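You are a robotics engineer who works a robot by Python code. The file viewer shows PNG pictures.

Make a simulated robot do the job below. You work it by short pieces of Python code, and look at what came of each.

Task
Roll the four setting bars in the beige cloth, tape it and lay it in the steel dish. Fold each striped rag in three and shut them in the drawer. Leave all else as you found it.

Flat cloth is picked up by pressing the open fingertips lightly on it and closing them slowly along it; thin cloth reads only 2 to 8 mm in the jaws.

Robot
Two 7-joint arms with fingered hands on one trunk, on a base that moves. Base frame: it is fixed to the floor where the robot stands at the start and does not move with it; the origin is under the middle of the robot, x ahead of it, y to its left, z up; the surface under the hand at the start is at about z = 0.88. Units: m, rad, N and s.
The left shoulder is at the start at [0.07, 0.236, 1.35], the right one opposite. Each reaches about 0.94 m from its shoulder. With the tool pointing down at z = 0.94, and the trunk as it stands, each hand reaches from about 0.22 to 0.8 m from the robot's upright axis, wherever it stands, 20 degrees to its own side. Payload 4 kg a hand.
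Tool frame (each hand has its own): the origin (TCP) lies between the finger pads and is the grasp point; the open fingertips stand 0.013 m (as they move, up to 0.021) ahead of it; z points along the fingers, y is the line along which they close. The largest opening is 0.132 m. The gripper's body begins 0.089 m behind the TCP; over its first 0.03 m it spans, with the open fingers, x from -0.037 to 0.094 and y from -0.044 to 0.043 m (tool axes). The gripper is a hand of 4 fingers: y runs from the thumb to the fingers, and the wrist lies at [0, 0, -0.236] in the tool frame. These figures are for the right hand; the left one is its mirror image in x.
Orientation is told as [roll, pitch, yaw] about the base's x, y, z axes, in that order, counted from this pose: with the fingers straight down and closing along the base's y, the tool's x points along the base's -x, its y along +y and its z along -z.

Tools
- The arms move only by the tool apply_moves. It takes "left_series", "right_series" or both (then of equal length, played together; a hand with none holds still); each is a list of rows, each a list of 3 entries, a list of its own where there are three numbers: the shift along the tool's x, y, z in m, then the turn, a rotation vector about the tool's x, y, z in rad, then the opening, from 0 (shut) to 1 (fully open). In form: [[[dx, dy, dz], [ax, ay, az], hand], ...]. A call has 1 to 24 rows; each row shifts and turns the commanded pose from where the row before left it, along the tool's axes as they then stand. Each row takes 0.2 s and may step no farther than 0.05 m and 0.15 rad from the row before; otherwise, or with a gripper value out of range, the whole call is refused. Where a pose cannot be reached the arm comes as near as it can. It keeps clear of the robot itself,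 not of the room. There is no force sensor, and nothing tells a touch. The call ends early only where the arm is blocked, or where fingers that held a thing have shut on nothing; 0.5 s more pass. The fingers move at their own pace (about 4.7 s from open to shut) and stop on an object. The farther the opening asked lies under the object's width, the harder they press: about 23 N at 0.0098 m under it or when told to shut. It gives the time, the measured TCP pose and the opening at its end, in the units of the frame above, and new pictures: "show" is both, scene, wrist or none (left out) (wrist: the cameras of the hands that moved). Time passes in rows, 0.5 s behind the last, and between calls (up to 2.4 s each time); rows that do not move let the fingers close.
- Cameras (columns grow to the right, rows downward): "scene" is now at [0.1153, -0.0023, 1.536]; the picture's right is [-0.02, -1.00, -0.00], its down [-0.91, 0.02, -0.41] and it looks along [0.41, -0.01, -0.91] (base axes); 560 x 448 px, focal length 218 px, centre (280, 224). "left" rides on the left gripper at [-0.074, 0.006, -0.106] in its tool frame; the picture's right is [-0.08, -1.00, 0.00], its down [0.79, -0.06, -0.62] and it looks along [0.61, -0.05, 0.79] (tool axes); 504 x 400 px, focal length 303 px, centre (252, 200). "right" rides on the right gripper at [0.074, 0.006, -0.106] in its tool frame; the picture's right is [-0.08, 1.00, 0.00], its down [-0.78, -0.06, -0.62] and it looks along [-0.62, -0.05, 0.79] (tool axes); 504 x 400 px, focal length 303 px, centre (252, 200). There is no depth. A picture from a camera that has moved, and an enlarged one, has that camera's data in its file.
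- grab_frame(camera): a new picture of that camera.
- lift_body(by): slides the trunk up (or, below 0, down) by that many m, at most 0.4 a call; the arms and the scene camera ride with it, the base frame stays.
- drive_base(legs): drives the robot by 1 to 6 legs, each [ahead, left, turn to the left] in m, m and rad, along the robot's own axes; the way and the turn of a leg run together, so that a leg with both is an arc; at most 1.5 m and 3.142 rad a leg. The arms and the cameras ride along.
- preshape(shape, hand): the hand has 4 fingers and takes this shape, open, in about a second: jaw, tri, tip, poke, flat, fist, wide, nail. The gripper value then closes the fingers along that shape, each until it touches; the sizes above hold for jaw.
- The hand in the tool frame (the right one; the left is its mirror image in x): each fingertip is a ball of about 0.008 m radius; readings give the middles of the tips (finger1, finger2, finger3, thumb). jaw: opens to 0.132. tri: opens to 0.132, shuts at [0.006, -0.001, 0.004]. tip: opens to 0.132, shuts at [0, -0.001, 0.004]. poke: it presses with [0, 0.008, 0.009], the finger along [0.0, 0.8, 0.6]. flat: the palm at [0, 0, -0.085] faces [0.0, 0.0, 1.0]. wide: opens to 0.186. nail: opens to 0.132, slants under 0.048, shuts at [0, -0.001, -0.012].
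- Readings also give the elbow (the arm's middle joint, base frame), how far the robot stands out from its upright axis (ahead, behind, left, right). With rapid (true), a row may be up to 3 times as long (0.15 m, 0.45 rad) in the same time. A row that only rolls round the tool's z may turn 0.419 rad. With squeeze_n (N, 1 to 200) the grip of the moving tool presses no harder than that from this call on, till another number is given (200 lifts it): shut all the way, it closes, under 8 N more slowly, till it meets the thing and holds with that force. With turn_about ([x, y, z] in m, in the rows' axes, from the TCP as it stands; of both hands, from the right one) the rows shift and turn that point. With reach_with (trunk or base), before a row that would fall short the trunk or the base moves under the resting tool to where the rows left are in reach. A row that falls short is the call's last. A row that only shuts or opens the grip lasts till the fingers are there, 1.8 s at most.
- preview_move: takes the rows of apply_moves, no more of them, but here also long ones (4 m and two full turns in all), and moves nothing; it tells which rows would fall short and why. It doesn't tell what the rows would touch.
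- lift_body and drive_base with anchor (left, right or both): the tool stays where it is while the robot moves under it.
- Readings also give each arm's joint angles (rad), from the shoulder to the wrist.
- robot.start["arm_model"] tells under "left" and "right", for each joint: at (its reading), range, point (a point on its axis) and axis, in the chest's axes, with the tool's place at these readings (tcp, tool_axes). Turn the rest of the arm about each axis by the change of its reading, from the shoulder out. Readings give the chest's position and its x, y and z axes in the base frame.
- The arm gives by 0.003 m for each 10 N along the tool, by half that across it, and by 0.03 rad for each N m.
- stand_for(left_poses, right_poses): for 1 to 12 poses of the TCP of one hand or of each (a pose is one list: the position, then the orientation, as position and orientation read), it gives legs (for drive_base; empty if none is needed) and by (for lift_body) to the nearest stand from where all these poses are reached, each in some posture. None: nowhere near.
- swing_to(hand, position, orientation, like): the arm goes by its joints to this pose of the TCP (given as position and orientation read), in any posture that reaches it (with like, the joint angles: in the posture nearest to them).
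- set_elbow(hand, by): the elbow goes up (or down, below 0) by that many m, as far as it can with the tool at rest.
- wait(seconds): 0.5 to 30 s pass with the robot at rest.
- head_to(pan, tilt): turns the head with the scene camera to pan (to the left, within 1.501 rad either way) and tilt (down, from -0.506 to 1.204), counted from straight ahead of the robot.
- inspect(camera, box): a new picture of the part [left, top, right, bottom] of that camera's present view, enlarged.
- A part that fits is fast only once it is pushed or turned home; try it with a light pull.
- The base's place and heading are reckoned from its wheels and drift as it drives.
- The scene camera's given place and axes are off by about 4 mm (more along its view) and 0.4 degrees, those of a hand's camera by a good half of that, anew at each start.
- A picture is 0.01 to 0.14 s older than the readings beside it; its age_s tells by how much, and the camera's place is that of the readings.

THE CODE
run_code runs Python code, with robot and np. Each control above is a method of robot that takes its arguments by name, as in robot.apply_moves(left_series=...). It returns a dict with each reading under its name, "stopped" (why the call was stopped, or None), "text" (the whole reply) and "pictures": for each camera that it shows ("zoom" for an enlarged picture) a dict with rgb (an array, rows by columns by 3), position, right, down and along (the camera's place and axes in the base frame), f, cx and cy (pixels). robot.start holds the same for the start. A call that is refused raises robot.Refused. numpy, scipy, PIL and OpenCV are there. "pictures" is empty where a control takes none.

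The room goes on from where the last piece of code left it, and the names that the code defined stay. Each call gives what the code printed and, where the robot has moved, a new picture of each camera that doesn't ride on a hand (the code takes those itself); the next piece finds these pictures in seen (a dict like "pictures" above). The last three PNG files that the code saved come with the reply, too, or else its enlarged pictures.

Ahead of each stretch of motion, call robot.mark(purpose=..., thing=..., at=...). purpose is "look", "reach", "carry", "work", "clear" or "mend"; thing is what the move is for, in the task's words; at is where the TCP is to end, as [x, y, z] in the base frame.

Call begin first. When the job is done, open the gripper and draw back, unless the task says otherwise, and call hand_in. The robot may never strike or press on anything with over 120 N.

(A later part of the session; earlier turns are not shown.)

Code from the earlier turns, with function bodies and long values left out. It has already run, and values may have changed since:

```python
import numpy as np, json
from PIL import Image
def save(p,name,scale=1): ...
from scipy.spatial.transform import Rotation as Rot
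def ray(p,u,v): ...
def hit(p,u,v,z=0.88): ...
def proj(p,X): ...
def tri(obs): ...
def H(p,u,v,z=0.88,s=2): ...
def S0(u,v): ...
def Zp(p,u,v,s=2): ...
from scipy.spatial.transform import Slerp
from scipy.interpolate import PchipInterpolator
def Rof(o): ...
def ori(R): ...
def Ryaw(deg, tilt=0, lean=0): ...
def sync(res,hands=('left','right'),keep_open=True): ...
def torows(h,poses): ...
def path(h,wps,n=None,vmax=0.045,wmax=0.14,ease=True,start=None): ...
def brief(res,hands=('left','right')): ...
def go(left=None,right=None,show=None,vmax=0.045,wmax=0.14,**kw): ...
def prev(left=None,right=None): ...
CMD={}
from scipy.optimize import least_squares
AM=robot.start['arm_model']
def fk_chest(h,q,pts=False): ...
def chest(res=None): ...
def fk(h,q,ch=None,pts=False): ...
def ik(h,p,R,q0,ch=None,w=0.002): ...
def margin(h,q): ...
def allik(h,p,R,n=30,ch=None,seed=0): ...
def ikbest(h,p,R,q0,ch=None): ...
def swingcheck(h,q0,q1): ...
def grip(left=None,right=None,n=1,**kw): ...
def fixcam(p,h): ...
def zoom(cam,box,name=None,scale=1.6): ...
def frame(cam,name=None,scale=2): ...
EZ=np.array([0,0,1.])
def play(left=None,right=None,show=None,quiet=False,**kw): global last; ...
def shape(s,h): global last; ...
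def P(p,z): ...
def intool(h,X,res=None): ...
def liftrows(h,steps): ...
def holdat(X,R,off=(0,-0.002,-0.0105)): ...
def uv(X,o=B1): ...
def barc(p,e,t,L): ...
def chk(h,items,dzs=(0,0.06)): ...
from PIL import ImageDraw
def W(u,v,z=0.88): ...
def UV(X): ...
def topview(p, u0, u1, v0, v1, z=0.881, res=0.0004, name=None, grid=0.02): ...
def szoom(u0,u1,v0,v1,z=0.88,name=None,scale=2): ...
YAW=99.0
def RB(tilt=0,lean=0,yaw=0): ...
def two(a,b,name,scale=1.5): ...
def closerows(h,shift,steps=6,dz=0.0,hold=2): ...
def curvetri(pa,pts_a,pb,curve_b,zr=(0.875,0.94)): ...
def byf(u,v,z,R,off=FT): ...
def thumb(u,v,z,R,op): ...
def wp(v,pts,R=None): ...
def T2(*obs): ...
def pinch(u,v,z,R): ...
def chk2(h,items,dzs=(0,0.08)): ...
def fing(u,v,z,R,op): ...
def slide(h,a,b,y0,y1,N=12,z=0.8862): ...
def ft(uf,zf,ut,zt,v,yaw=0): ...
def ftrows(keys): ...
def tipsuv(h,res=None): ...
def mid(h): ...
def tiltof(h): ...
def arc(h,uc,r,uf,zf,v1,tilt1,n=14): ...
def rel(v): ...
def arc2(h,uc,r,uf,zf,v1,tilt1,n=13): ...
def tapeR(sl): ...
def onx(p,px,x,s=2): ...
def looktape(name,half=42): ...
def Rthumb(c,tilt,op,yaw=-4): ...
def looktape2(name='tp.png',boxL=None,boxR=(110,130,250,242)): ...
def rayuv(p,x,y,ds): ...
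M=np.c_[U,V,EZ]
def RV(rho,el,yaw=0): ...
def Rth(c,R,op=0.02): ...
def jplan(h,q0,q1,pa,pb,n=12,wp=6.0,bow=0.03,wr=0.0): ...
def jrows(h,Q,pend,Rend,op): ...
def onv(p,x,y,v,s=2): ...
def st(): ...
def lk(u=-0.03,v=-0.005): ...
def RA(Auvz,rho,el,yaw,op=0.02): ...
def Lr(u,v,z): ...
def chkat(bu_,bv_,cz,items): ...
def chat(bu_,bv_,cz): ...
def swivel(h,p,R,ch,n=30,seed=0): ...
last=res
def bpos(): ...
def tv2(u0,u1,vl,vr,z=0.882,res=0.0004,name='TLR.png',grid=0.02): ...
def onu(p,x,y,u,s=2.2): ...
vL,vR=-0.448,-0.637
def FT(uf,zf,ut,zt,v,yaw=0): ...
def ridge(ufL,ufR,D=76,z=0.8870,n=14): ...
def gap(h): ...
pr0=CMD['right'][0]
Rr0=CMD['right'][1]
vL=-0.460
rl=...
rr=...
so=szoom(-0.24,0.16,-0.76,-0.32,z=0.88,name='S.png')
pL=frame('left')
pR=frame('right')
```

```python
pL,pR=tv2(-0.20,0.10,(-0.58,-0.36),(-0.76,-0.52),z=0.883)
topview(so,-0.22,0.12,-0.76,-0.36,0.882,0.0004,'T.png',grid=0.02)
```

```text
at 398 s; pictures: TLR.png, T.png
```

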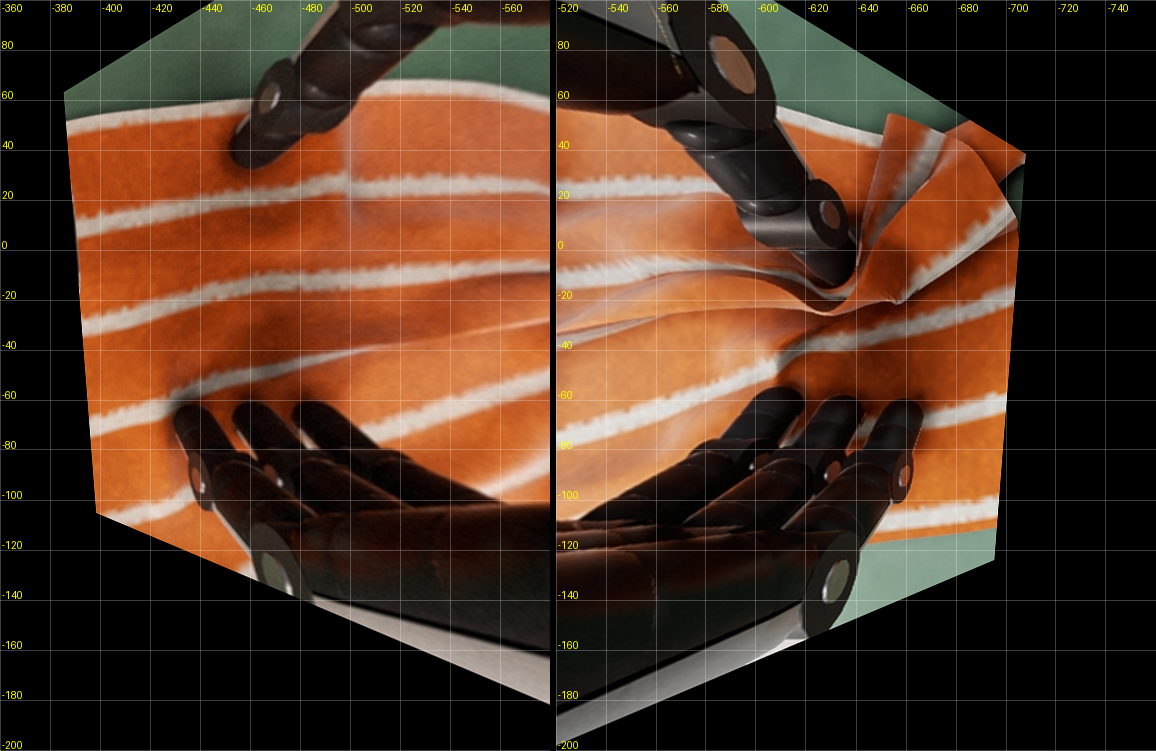

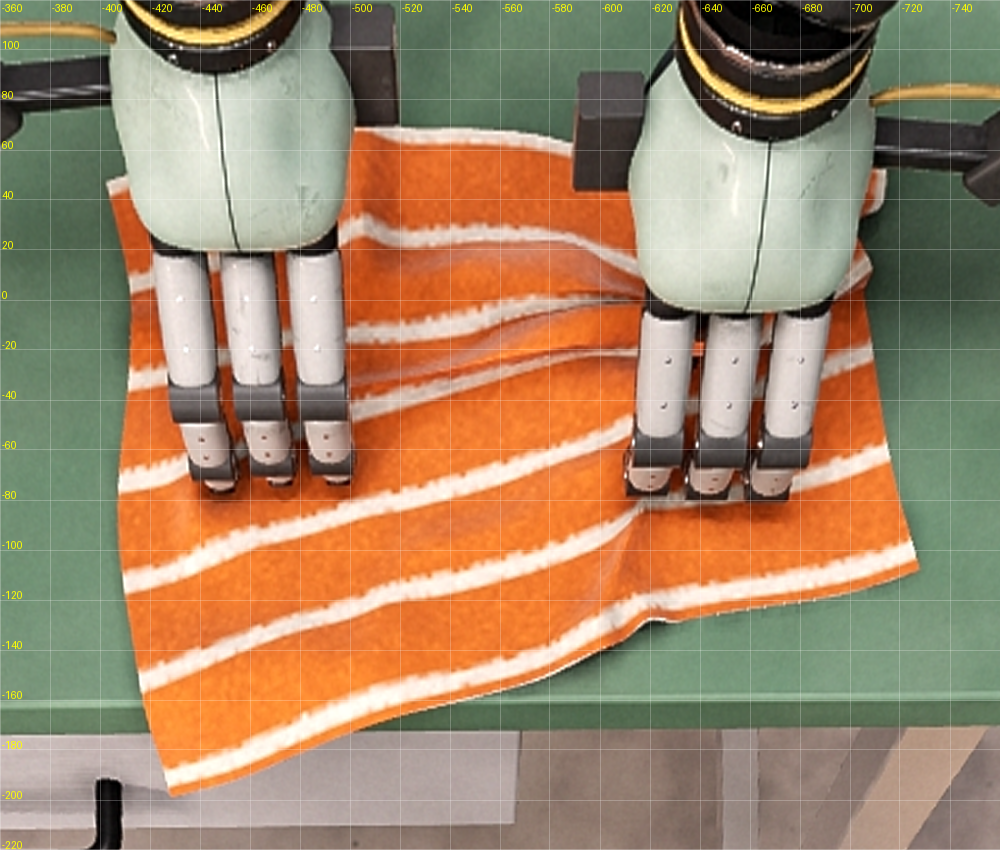

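```python
rr=ftrows([(0,-74,0.8875,6,0.8875,vR,0),(2,-72,0.899,9,0.901,vR,0),(5,-48,0.903,33,0.903,-0.632,0),(7,-39,0.896,36,0.896,-0.630,0),(9,-38,0.8862,36,0.8862,-0.630,0),(10,-39,0.8862,36,0.8862,-0.630,0),(25,-112,0.8862,36,0.8862,-0.632,0),(26,-113,0.8862,36,0.8862,-0.632,0)])
rl=ftrows([(0,-66,0.8875,38,0.8875,vL,0),(8,-66,0.8868,38,0.8868,vL,0),(14,-66,0.8868,38,0.8868,vL,0),(26,-76,0.8868,30,0.8868,-0.448,0)])
robot.mark(purpose='mend',thing='orange striped rag',at=[float(x) for x in rr[-1][0]])
r=play(left=rl,right=rr,quiet=True);st()
so=szoom(-0.24,0.16,-0.76,-0.32,z=0.88,name='S.png')
pL=frame('left');pR=frame('right');two(pL,pR,'LR.png')
```

```text
L [[-75.6, -425.3, 888.3], [-76.4, -449.4, 889.2], [-76.2, -472.4, 888.8], [28.7, -449.1, 888.5]] 
R [[-117.8, -654.8, 888.6], [-115.0, -631.9, 887.7], [-114.9, -608.4, 887.8], [33.8, -631.7, 888.2]] t 403.9
at 405 s; pictures: scene, S.png, LR.png
```

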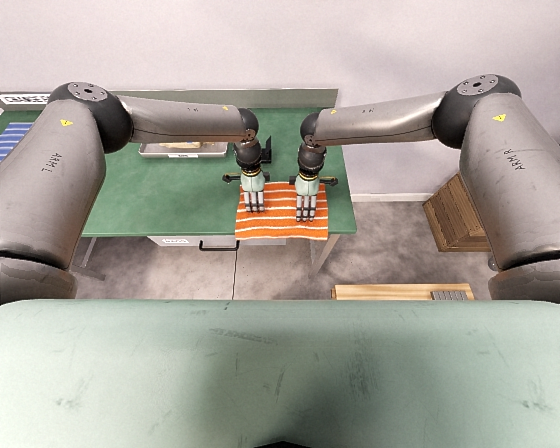

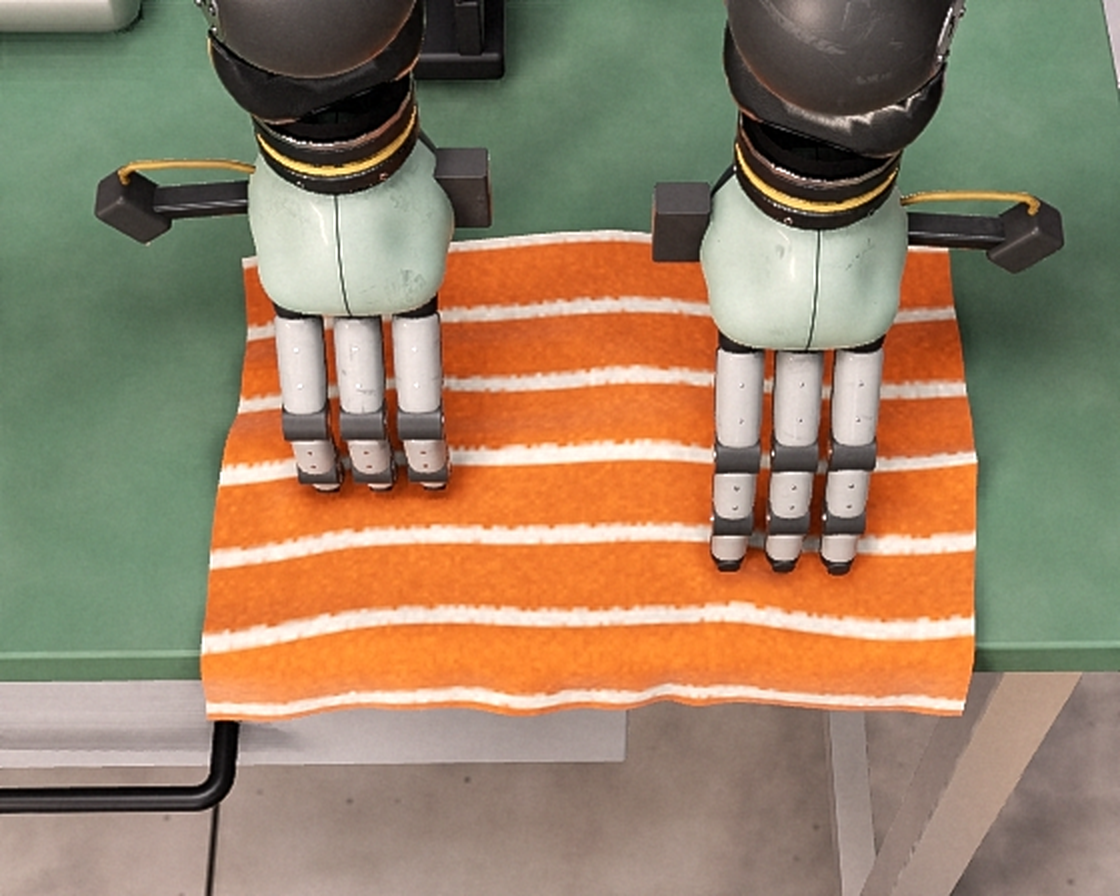

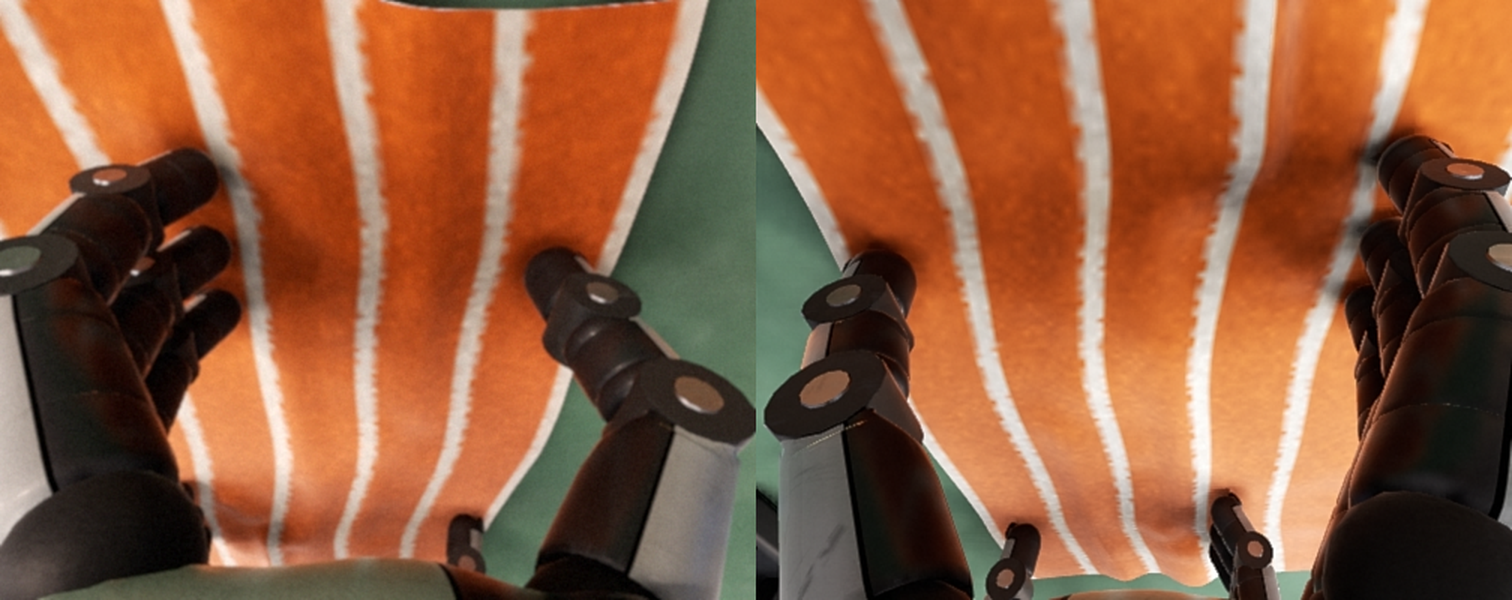

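```python
def FP(uf,zf,tilt,g,v,yaw=0):
    """middle finger ball at (uf mm, zf), tilt, gap between ball centres g mm"""
    op=max(0,(g-18)/1000);R=RB(tilt,yaw=yaw);return (W(uf/1000,v,zf)-R@np.array([0,op/2+0.008,0.005]),R,op)
def fprows(keys):
    K=np.array(keys,float);f=PchipInterpolator(K[:,0],K[:,1:]);out=[]
    for i in range(int(K[0,0])+1,int(K[-1,0])+1):
        p,R_,op=FP(*f(i));out.append((p,R_,op/0.132))
    return out
def chkrows(h,rows):
    P_=[CMD[h][0]]+[r[0] for r in rows];R_=[CMD[h][1]]+[r[1] for r in rows]
    return round(max(np.linalg.norm(P_[i+1]-P_[i]) for i in range(len(rows))),3),round(max(Rot.from_matrix(R_[i].T@R_[i+1]).magnitude() for i in range(len(rows))),3)
vL,vR=-0.436,-0.666
rl=fprows([(0,-76,0.8868,0,106,-0.448),(2,-71,0.8868,0,106,-0.448),(4,-74,0.903,0,102,-0.448),(8,-150,0.925,14,85,-0.442),(13,-215,0.895,38,66,vL),(18,-208,0.858,50,62,vL)])
rr=fprows([(0,-113,0.8862,0,149,-0.632),(2,-108,0.8862,0,149,-0.632),(4,-110,0.903,0,140,-0.632),(8,-165,0.925,14,114,-0.648),(13,-218,0.895,38,84,vR),(18,-208,0.858,50,62,vR)])
print(chkrows('left',rl),chkrows('right',rr))
t=robot.preview_move(left_series=torows('left',rl),right_series=torows('right',rr))['text'];print(t)
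robot.mark(purpose='reach',thing='orange striped rag',at=[float(x) for x in rl[-1][0]])
r=play(left=rl,right=rr,quiet=True);st();print(last['left_joint angles'],last['right_joint angles'])
so=szoom(-0.28,0.12,-0.78,-0.33,z=0.88,name='S.png')
pL=frame('left');pR=frame('right');two(pL,pR,'LR.png')
```

```text
(np.float64(0.029), 0.094) (np.float64(0.025), 0.094)
left hand would fall short: row 14, 15, 16, 17 (row 14: the arm would meet the other arm; short by 0.004 m and 0.035 rad; another posture of the arm reaches the last pose; with reach_with the robot looks for a place from which the rows are in reach)
right hand would fall short: row 15, 16, 17 (row 15: joint 3, 5 at its end (1 is at the shoulder); short by 0.008 m and 0.052 rad; another posture of the arm reaches the last pose; with reach_with the robot looks for a place from which the rows are in reach)
left fingertips at the last pose, as now bent (base frame): [[0.151, -0.318, 0.841], [0.155, -0.34, 0.841], [0.159, -0.363, 0.841], [0.22, -0.33, 0.922]]
right fingertips at the last pose, as now bent (base frame): [[0.181, -0.592, 0.825], [0.177, -0.569, 0.825], [0.173, -0.546, 0.824], [0.27, -0.554, 0.939]]
, tilt: [0.0, 1.1]
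L [[-215.2, -411.9, 891.2], [-214.6, -435.9, 891.5], [-215.3, -458.8, 891.4], [-166.8, -434.7, 933.0]] 
R [[-218.5, -688.7, 888.2], [-218.1, -665.4, 888.0], [-218.0, -642.6, 889.4], [-160.1, -665.4, 941.4]] t 408.7
[1.517, -0.082, -2.489, 2.204, -1.485, -1.059, 1.045] [1.536, -0.138, -2.555, 2.218, -1.492, -1.065, 1.134]
at 409 s; pictures: scene, S.png, LR.png
```

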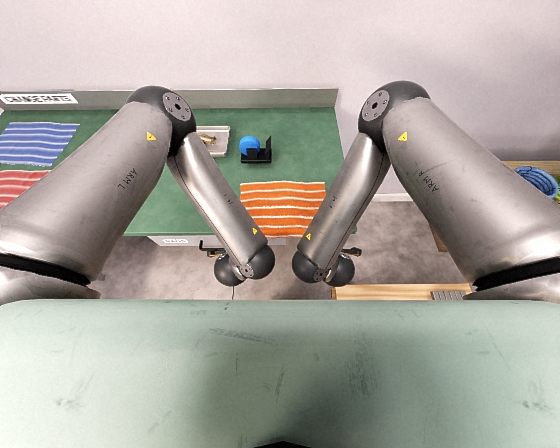

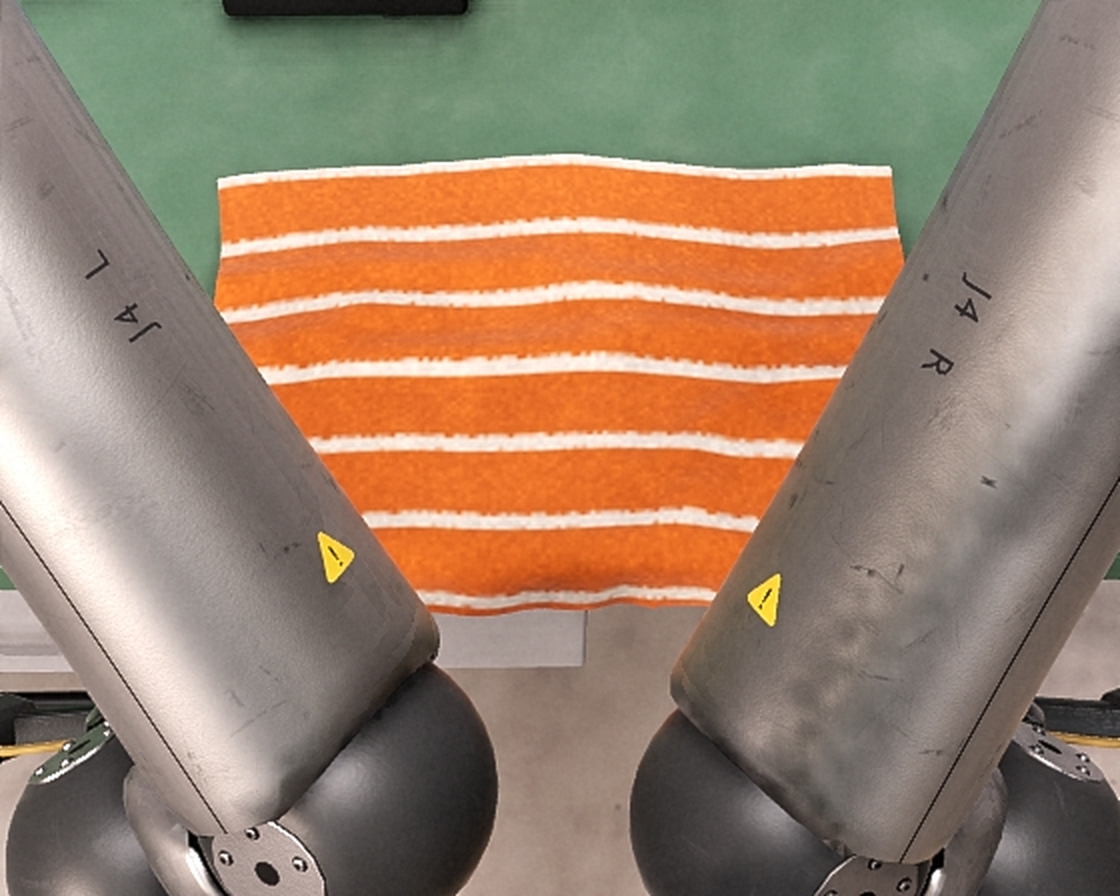

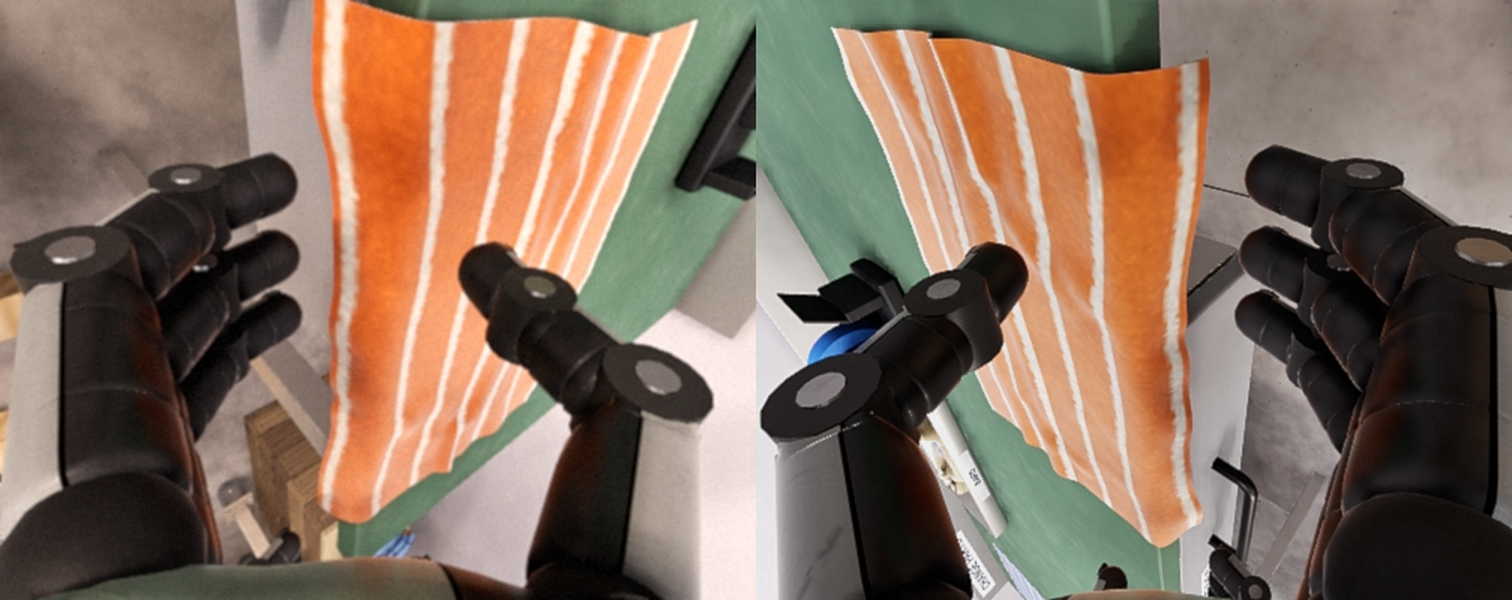

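```python
def track(h,poses,q0,ch,sub=4,wm=0.004):
    rg=np.array(AM[h]['range']);q=np.array(q0);out=[]
    for (p0,Ra),(p1,Rb) in zip(poses[:-1],poses[1:]):
        sl=Slerp([0,1],Rot.from_matrix(np.array([Ra,Rb])))
        for s_ in np.linspace(0,1,sub+1)[1:]:
            p=p0+(p1-p0)*s_;R_=sl(s_).as_matrix();qq=q.copy()
            def f(x):
                a,A=fk(h,x,ch);m=np.minimum(x-rg[:,0],rg[:,1]-x)
                return np.r_[a-p,0.3*Rot.from_matrix(R_.T@A).as_rotvec(),wm*np.exp(-3*m),0.002*(x-qq)]
            so_=least_squares(f,np.clip(q,rg[:,0]+.011,rg[:,1]-.011),bounds=(rg[:,0]+.01,rg[:,1]-.01),max_nfev=40);q=so_.x
        out.append((q.copy(),np.linalg.norm(so_.fun[:6]),margin(h,q).min(),UV(fk(h,q,ch,True)[2][3])))
    return out
def RN(tilt=0,yaw=0): # thumb near, fingers far; tilt>0 = wrist toward the robot
    return Ryaw(YAW-180+yaw,-tilt,0)
print(np.round(M.T@RN(50),2))
for name,Rf,q0 in (('far',RB,[1.5,0.2,-2.1,1.3,-1.0,0.1,-0.4]),('near',RN,[0.35,0.0,-0.3,1.48,0.06,-1.84,0.2])):
  for bu_,cz in ((-0.595,1.38),(-0.72,1.38),(-0.595,1.25),(-0.72,1.25)):
    ch=chat(bu_,-0.55,cz);v=-0.665
    seq=[('slide',-0.08,0.893,0),('slide',-0.08,0.893,0),('scoop',-0.19,0.875,50),('top',-0.03,1.05,15),('mid',0.06,0.97,10),('end',-0.04,0.90,40),('scoop',-0.19,0.875,50),('carry',-0.25,0.98,20),('drw',-0.33,0.80,10)]
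    o=track('right',[(W(u,v,z),Rf(t)) for _,u,z,t in seq],q0,ch)
    print(name,bu_,cz,' | '.join('%s e%.0f m%.2f z%.2f'%(s_[0],x[1]*1000,x[2],x[3][2]) for s_,x in zip(seq[1:],o)))
```

```text
[[-0.    0.64  0.77]
 [ 1.    0.    0.  ]
 [ 0.    0.77 -0.64]]
far -0.595 1.38 slide e0 m0.43 z1.35 | scoop e0 m0.32 z1.23 | top e0 m0.39 z1.47 | mid e0 m0.43 z1.39 | end e0 m0.59 z1.28 | scoop e0 m0.29 z1.23 | carry e0 m0.04 z1.06 | drw e0 m0.39 z1.08
far -0.72 1.38 slide e0 m0.39 z1.33 | scoop e0 m0.25 z1.27 | top e0 m0.37 z1.43 | mid e16 m0.01 z1.32 | end e0 m0.66 z1.28 | scoop e0 m0.39 z1.23 | carry e0 m0.17 z1.03 | drw e0 m0.52 z1.04
far -0.595 1.25 slide e0 m0.40 z1.33 | scoop e25 m0.01 z1.32 | top e0 m0.38 z1.44 | mid e0 m0.39 z1.36 | end e0 m0.39 z1.29 | scoop e25 m0.01 z1.32 | carry e35 m0.01 z1.35 | drw e0 m0.06 z1.23
far -0.72 1.25 slide e0 m0.35 z1.30 | scoop e0 m0.24 z1.24 | top e0 m0.35 z1.40 | mid e8 m0.01 z1.27 | end e0 m0.57 z1.26 | scoop e0 m0.21 z1.22 | carry e0 m0.24 z1.41 | drw e0 m0.35 z1.25
near -0.595 1.38 slide e0 m0.12 z1.05 | scoop e0 m0.45 z1.06 | top e7 m0.01 z1.07 | mid e0 m0.24 z1.11 | end e0 m0.64 z1.05 | scoop e0 m0.45 z1.06 | carry e58 m0.01 z1.10 | drw e0 m0.16 z1.07
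near -0.72 1.38 slide e0 m0.28 z1.11 | scoop e0 m0.66 z1.05 | top e0 m0.18 z1.13 | mid e0 m0.26 z1.25 | end e0 m0.67 z1.08 | scoop e0 m0.67 z1.08 | carry e0 m0.17 z1.05 | drw e0 m0.52 z1.04
near -0.595 1.25 slide e57 m0.01 z0.92 | scoop e0 m0.07 z1.04 | top e84 m0.01 z0.96 | mid e15 m0.01 z1.01 | end e0 m0.37 z0.94 | scoop e0 m0.06 z1.09 | carry e78 m0.01 z0.91 | drw e0 m0.05 z0.94
near -0.72 1.25 slide e5 m0.01 z1.00 | scoop e0 m0.34 z1.04 | top e20 m0.01 z1.05 | mid e0 m0.25 z1.13 | end e0 m0.52 z0.94 | scoop e0 m0.34 z1.04 | carry e46 m0.01 z0.91 | drw e0 m0.14 z0.91
at 409 s; pictures: none, as the robot has not moved
```

```python
robot.mark(purpose='reach',thing='orange striped rag',at=[float(x) for x in FP(-208,0.858,50,62,vL)[0]])
res=robot.drive_base(legs=[[-0.125,0.06,0]],anchor='both');last=res;sync(res);print(res['stopped'],bpos());st();print(last['left_joint angles'],last['right_joint angles'],UV(np.array(last['left_elbow'])),UV(np.array(last['right_elbow'])))
wl=[FP(-208,0.858,50,62,vL),FP(-172,0.845,52,60,vL),FP(-175,0.875,52,18,vL),FP(-170,1.05,15,18,vL),FP(-60,1.0,10,18,vL),FP(-30,0.95,0,18,vL),FP(-150,0.895,40,18,vL)]
wr=[FP(-208,0.858,50,62,vR),FP(-172,0.845,52,60,vR),FP(-175,0.875,52,18,vR),FP(-170,1.05,15,18,vR),FP(-60,1.0,10,18,vR),FP(-30,0.95,0,18,vR),FP(-150,0.895,40,18,vR)]
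prev(left=wl,right=wr)
pL=frame('left');pR=frame('right');two(pL,pR,'LR.png')
```

```text
None (array([-0.7212, -0.4827]), np.float64(-0.0))
L [[-215.9, -412.5, 891.5], [-215.3, -436.5, 891.8], [-216.0, -459.4, 891.6], [-167.4, -435.3, 933.2]] 
R [[-221.7, -689.7, 887.4], [-221.1, -666.4, 887.2], [-220.9, -643.6, 888.6], [-163.1, -666.8, 940.6]] t 412.1
[1.667, -0.002, -2.428, 1.887, -0.913, -0.815, 0.311] [1.689, 0.461, -2.552, 2.061, -0.48, -0.986, -0.286] [-0.303  -0.271   1.3891] [-0.3335 -0.8594  1.391 ]
left hand would fall short: row 6 (row 6: joint 3 at its end (1 is at the shoulder); short by 0.004 m and 0.017 rad; another posture of the arm reaches the last pose; with reach_with the robot looks for a place from which the rows are in reach)
left fingertips at the last pose, as now bent (base frame): [[0.205, -0.309, 0.879], [0.208, -0.332, 0.879], [0.212, -0.354, 0.879], [0.256, -0.324, 0.923]]
right fingertips at the last pose, as now bent (base frame): [[0.244, -0.582, 0.875], [0.24, -0.559, 0.875], [0.237, -0.536, 0.875], [0.299, -0.55, 0.928]]
at 412 s; pictures: scene, LR.png
```

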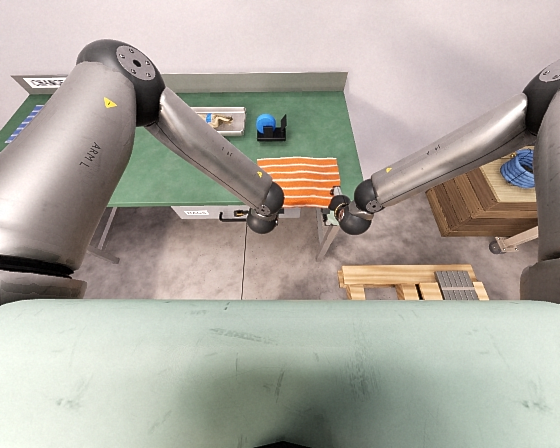

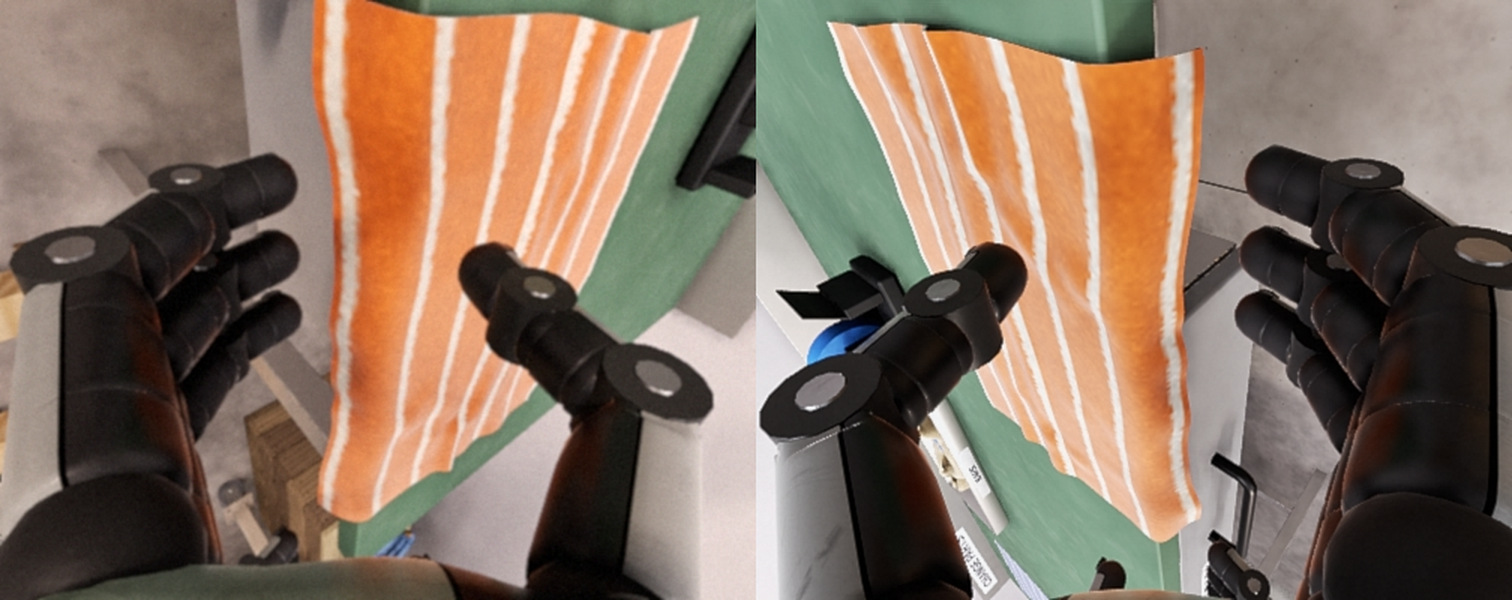

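```python
pL0,pR0=pL,pR
wl=[FP(-206,0.850,52,62,vL)+(4,)];wr=[FP(-206,0.850,52,62,vR)+(4,)]
r=go(left=wl,right=wr,quiet=True);st();print(last['left_joint angles'],last['right_joint angles'])
pL=frame('left');pR=frame('right');two(pL,pR,'LR.png')
```

```text
L [[-205.7, -412.6, 848.8], [-205.5, -436.2, 849.2], [-206.2, -458.4, 848.7], [-167.9, -435.8, 898.9]] 
R [[-204.8, -688.2, 850.1], [-204.9, -665.8, 849.7], [-205.7, -642.6, 849.5], [-168.7, -666.2, 899.3]] t 413.7
[1.4, 0.023, -2.393, 1.744, -1.0, -1.194, 0.276] [1.358, 0.576, -2.566, 1.929, 0.496, -1.189, -1.248]
at 414 s; pictures: scene, LR.png
```

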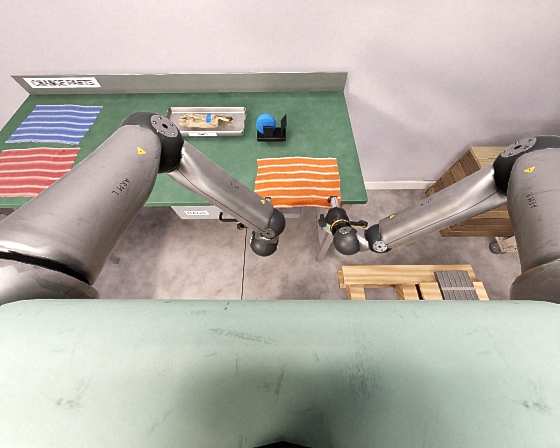

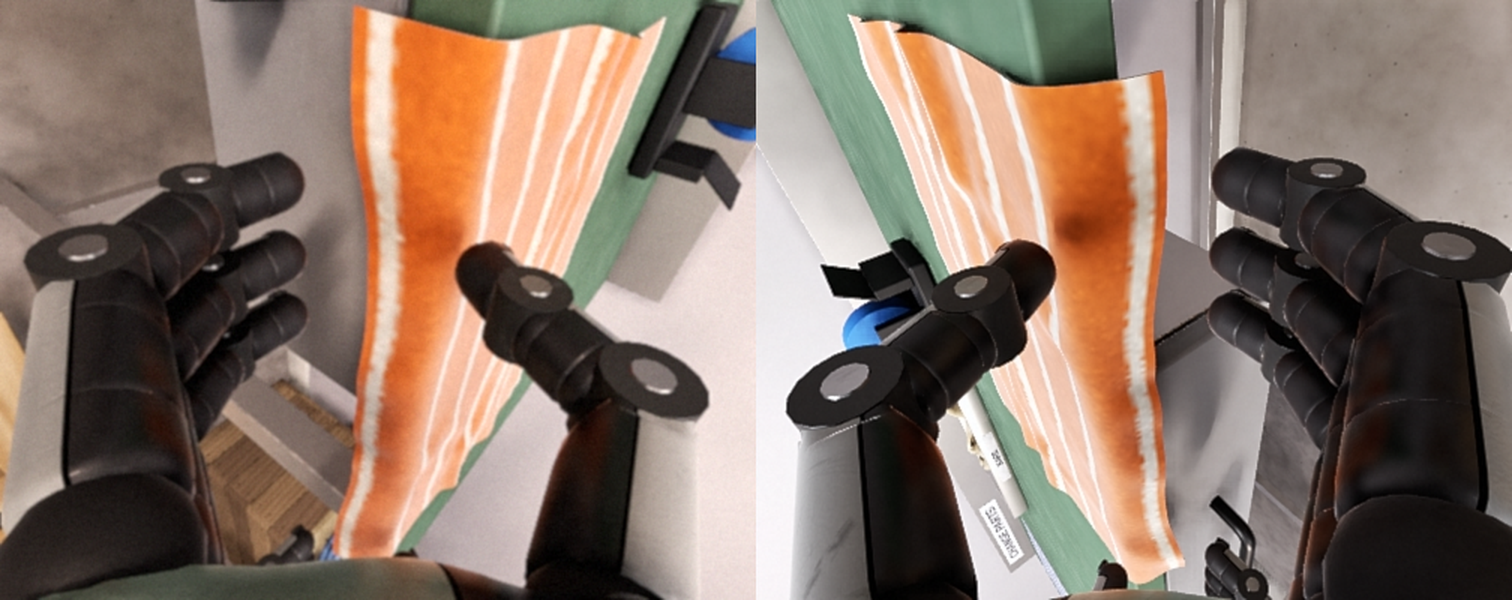

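```python
def linetri(pa,ca,pb,cb,v,x0=(-0.18,0.86),s=1.5):
    ca=np.array(ca,float)/s;cb=np.array(cb,float)/s
    def f(x):
        o=[]
        for p,c in ((pa,ca),(pb,cb)):
            q=proj(p,W(x[0],v,x[1]));o.append(q[0]-np.interp(q[1],c[:,1],c[:,0]))
        return o
    return np.round(least_squares(f,x0,x_scale=0.001).x*1000,1)
hl0=[(318,0),(314,50),(318,110),(330,160),(334,230),(331,300),(329,400)];hl=[(356,8),(351,60),(352,130),(364,200),(368,250),(362,320),(357,400)]
sh=lambda c:[(x-756,y) for x,y in c]
hr0=sh([(1205,49),(1201,90),(1192,140),(1186,200),(1183,300),(1184,380)]);hr=sh([(1163,71),(1167,120),(1166,180),(1159,240),(1155,320),(1156,380)])
for dv in (0.023,0,-0.023): print('L',linetri(pL0,hl0,pL,hl,vL+dv),'R',linetri(pR0,hr0,pR,hr,vR+dv))
print('corner L',T2((pL0,318/1.5,-2/1.5),(pL,356/1.5,8/1.5)),'corner R',T2((pR0,449/1.5,49/1.5),(pR,407/1.5,71/1.5)))
print('top edge L',UV(hit(pL,495/1.5,20/1.5,0.878)),'R',UV(hit(pR,(1034-756)/1.5,40/1.5,0.878)),UV(hit(pR0,(1099-756)/1.5,30/1.5,0.878)))
print('R top',linetri(pR0,sh([(1095,0),(1102,55)]),pR,sh([(1024,0),(1044,80)]),-0.722),'R bottom',linetri(pR0,sh([(1154,0),(1155,58)]),pR,sh([(1111,0),(1116,75)]),-0.722))
print('L bottom',[np.round(UV(hit(pL,406/1.5,8/1.5,z))*1000,1) for z in (0.85,0.855)])
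```

```text
L [-169.4  847.5] R [-159.4  842.8]
L [-166.   850.3] R [-158.6  838.1]
L [-164.8  851.3] R [-164.7  841.2]
corner L (array([-0.1678, -0.3733,  0.8433]), array([0.001, 0.001])) corner R (array([-0.1723, -0.7112,  0.8482]), array([0.0005, 0.0005]))
top edge L [-0.1516 -0.3714  0.878 ] R [-0.1566 -0.7226  0.878 ] [-0.1526 -0.7203  0.878 ]
R top [-148.4  874. ] R bottom [-152.4  850. ]
L bottom [array([-153.1, -372. ,  850. ]), array([-160.3, -371.2,  855. ])]
at 414 s; pictures: none, as the robot has not moved
```

```python
def byT(ut,zt,tilt,g):  # finger place from thumb place
    a_=np.radians(tilt)+0.001/(g/1000);return ut-g*np.cos(a_),zt-g/1000*np.sin(a_)
def scoop1(v,e,push=14):
    return fprows([(0,-206,0.850,52,62,v),(3,*byT(e+7,0.897,52,68),52,68,v),(5,*byT(e+9,0.8872,52,68),52,68,v),(9,*byT(e+9+push,0.8872,52,68),52,68,v),(11,e-13,0.845,52,64,v)])
rl=scoop1(vL,-152.5);rr=scoop1(vR,-153.5,16)
robot.mark(purpose='reach',thing='orange striped rag',at=[float(x) for x in FP(-165,0.879,52,18,vL)[0]])
r=play(left=rl,right=rr,quiet=True);st()
pL=frame('left');pR=frame('right');two(pL,pR,'LR.png')
```

```text
L [[-165.3, -413.8, 844.2], [-165.1, -436.3, 844.9], [-165.7, -459.2, 844.8], [-126.7, -436.4, 894.9]] 
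R [[-164.7, -688.5, 844.9], [-164.8, -665.1, 845.2], [-164.9, -642.6, 845.7], [-128.0, -665.6, 895.6]] t 417.0
at 417 s; pictures: scene, LR.png
```

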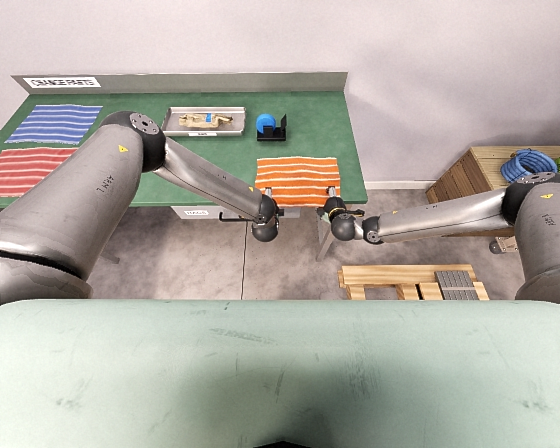

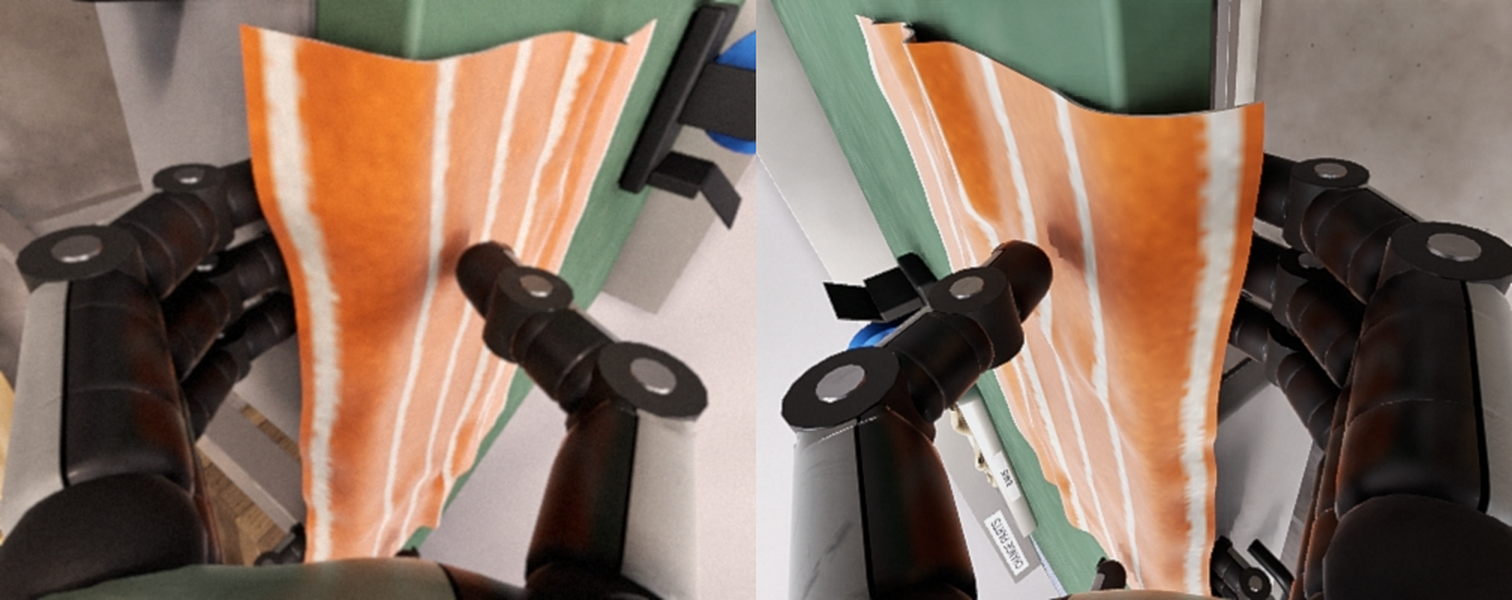

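```python
def scoop2(v,e,g0=64,u0=None,z0=0.845):
    u0=e-13 if u0 is None else u0
    return fprows([(0,u0,z0,52,g0,v),(2,e-16,0.856,52,g0-9,v),(4,e-20,0.867,52,g0-19,v),(6,e-19,0.875,52,g0-29,v),(8,e-16,0.879,52,max(20,g0-39),v),(10,e-15,0.880,52,18,v),(13,e-15,0.880,52,18,v)])
r=play(left=scoop2(vL,-152.5),right=scoop2(vR,-153.5),quiet=True,squeeze_n=15);st();print(gap('left'),gap('right'))
pL=frame('left');pR=frame('right');two(pL,pR,'LR.png')
so=szoom(-0.24,0.12,-0.78,-0.33,z=0.88,name='S.png')
```

```text
L [[-163.7, -413.2, 887.3], [-167.5, -436.0, 876.9], [-164.2, -458.6, 886.6], [-157.5, -436.9, 891.8]] 
R [[-166.9, -688.3, 882.0], [-167.8, -664.8, 877.7], [-166.5, -642.7, 884.5], [-158.1, -665.0, 892.3]] t 421.9
18.0 17.6
at 423 s; pictures: scene, LR.png, S.png
```

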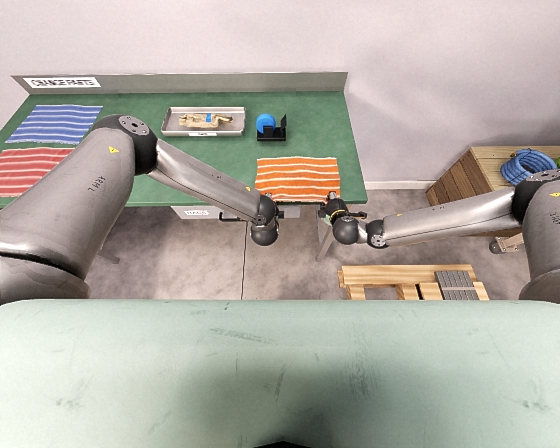

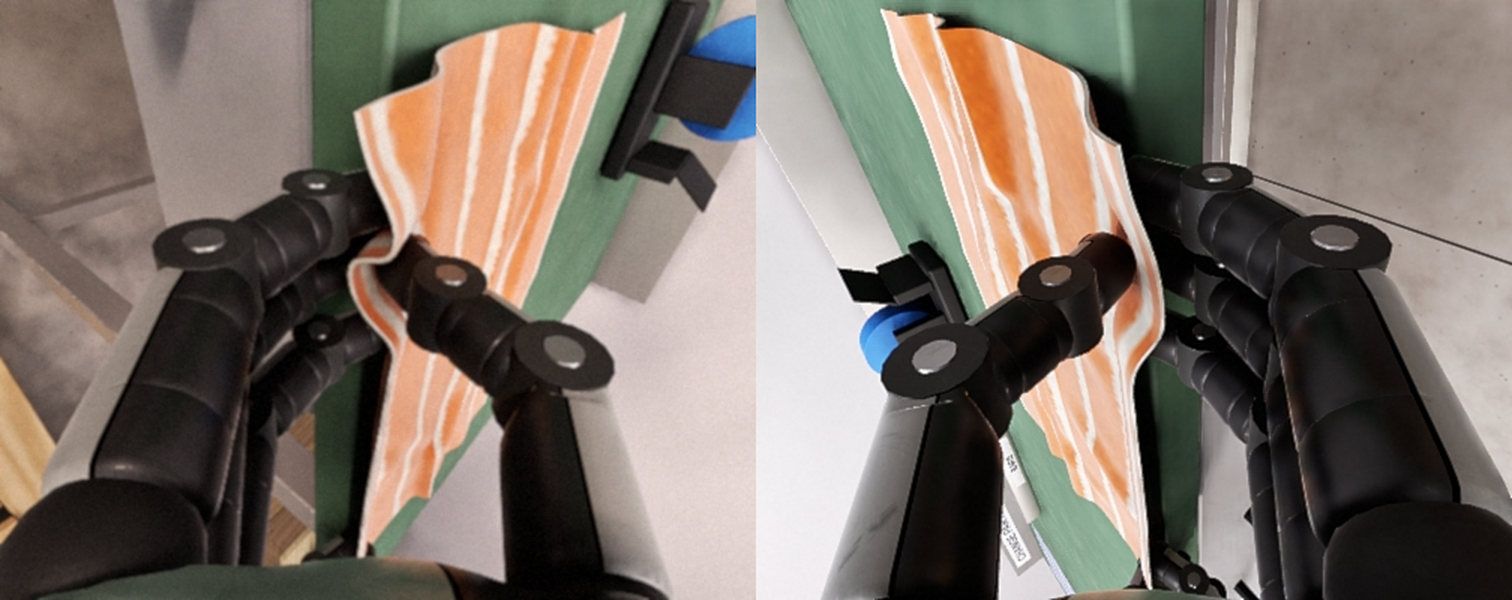

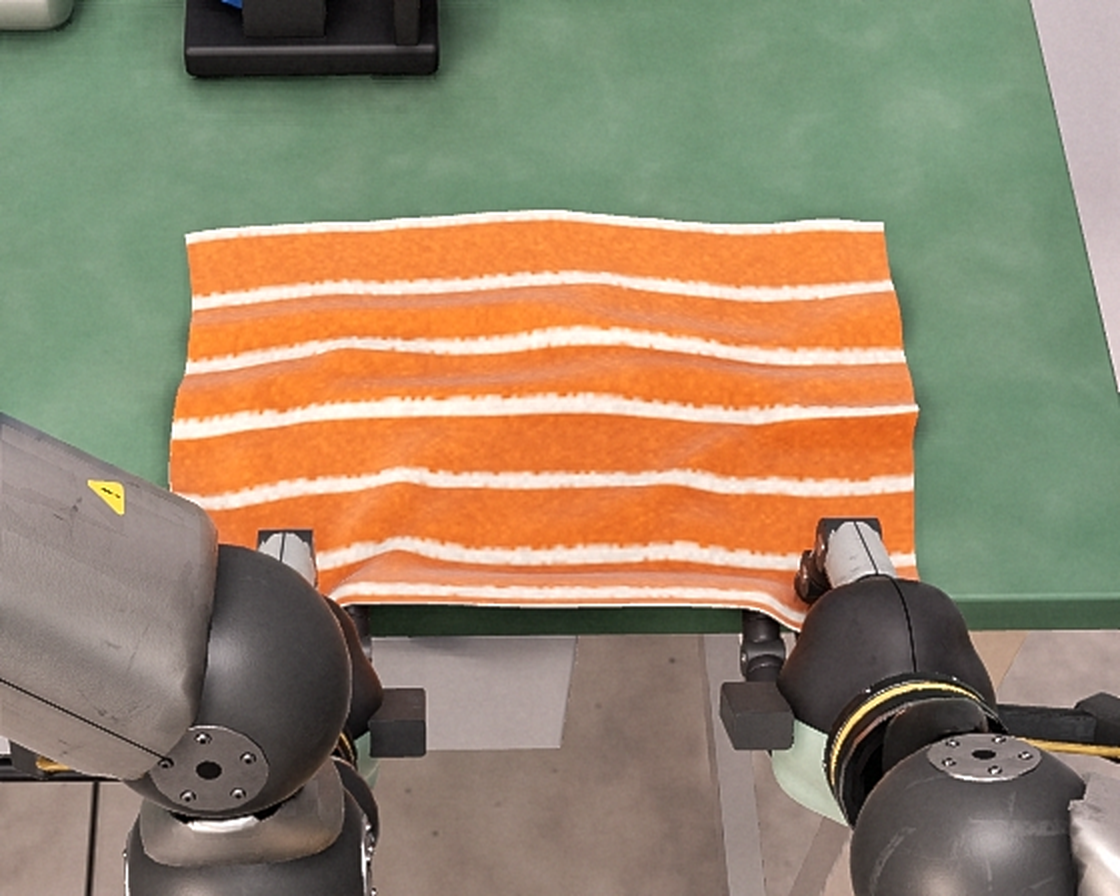

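```python
import time
def drape(keys,L=228,Lg=15,mu=0.45,xfar=0,N=46,steps=900,out=None):
    """2-D heavy strip, mm; node 0 = far hem, node N = pinch. keys: (x,z,tilt). quasi-static by damped implicit steps"""
    ds=L/N;K=np.array(keys,float)
    seg=np.r_[0,np.cumsum(np.hypot(*np.diff(K[:,:2],axis=0).T)+1e-3)];f=PchipInterpolator(seg,K)
    X=np.c_[xfar-ds*np.arange(N+1),np.zeros(N+1)];X[:,0]+=K[0,0]-X[-1,0];X[-1]=K[0,:2]
    n=N+1;D2=np.diff(np.eye(n),2,axis=0);KB=D2.T@D2*Lg**3/ds**3;D1=np.diff(np.eye(n),axis=0)
    ks=3000/ds;c=ds*0.6;snaps=[];ki=1;lam=np.zeros(N);anch=X[:,0].copy()
    for it in range(steps+60):
        s_=seg[-1]*min(1,it/steps);hx,hz,t=f(s_);t=np.radians(t)
        X0=X.copy()
        for k in range(4):
            E=np.diff(X,axis=0);l=np.hypot(*E.T);T_=E/l[:,None];ten=ks*(l-ds)
            G=np.zeros((n,2));G[:-1]-=ten[:,None]*T_;G[1:]+=ten[:,None]*T_
            G+=KB@X+c*(X-X0);G[:,1]+=ds
            Hm=np.kron(KB+c*np.eye(n),np.eye(2))
            J=np.zeros((N,2*n));i=np.arange(N)
            J[i,2*i]=-T_[:,0];J[i,2*i+1]=-T_[:,1];J[i,2*i+2]=T_[:,0];J[i,2*i+3]=T_[:,1]
            Hm+=ks*J.T@J+np.kron(D1.T@(np.maximum(ten,0)[:,None]/ds*D1),np.eye(2))
            kc=300.;pen=np.maximum(0.02-X[:,1],0);on=X[:,1]<0.02;Fn=kc*pen;G[:,1]-=Fn
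            d=np.zeros((n,2));d[on,1]+=kc
            slip=X[:,0]-anch;kf=np.minimum(30,mu*Fn/np.maximum(abs(slip),1e-6));G[:,0]+=kf*slip;d[:,0]+=kf
            for j,tg in ((N,np.array([hx,hz])),(N-1,np.array([hx+ds*np.sin(t),max(0.02,hz-ds*np.cos(t))]))):
                G[j]+=1e4*(X[j]-tg);d[j]+=1e4
            X=X-np.linalg.solve(Hm+np.diag(d.ravel()),G.ravel()).reshape(n,2)
        Fn=300*np.maximum(0.02-X[:,1],0);lim=mu*Fn/30;anch=np.clip(anch,X[:,0]-lim,X[:,0]+lim)
        while ki<len(seg) and s_>=seg[ki]-1e-6 and (ki<len(seg)-1 or it==steps+59): snaps.append(X.copy());ki+=1
    return snaps,ds
def rep(snaps,ds,name='D.png'):
    im=Image.new('RGB',(1100,520),'white');d=ImageDraw.Draw(im)
    for k,X in enumerate(snaps):
        P2=[(700+2.6*x,490-2.6*z) for x,z in X];d.line(P2,fill=tuple(int(c_) for c_ in np.array([(k*70)%220,(k*130)%200,(k*40+60)%255])),width=2)
        dx=np.diff(X[:,0]);tp=[(round((i+1)*ds),round(X[i+1,0])) for i in range(len(dx)-1) if dx[i]*dx[i+1]<0 and X[i+1,1]<30]
        print(k,'hand',np.round(X[-1]),'far hem',round(X[0,0]),'folds (material,x)',tp)
    im.save(name)
t0=time.time()
sn,ds=drape([(-160,8,60),(-185,60,40),(-190,118,25),(-135,146,10),(-85,112,5),(-40,68,5),(-75,52,25),(-112,14,45)],steps=700);rep(sn,ds);print(time.time()-t0)
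```

```text
0 hand [-185.   60.] far hem 29 folds (material,x) []
1 hand [-190.  118.] far hem -16 folds (material,x) []
2 hand [-135.  146.] far hem -28 folds (material,x) []
3 hand [-85. 112.] far hem -28 folds (material,x) [(114, -135)]
4 hand [-40.  68.] far hem -28 folds (material,x) [(99, -125)]
5 hand [-75.  52.] far hem -28 folds (material,x) [(99, -123), (183, -52)]
6 hand [-112.   14.] far hem -28 folds (material,x) [(99, -123), (169, -61)]
0.9244236946105957
at 423 s; pictures: D.png
```

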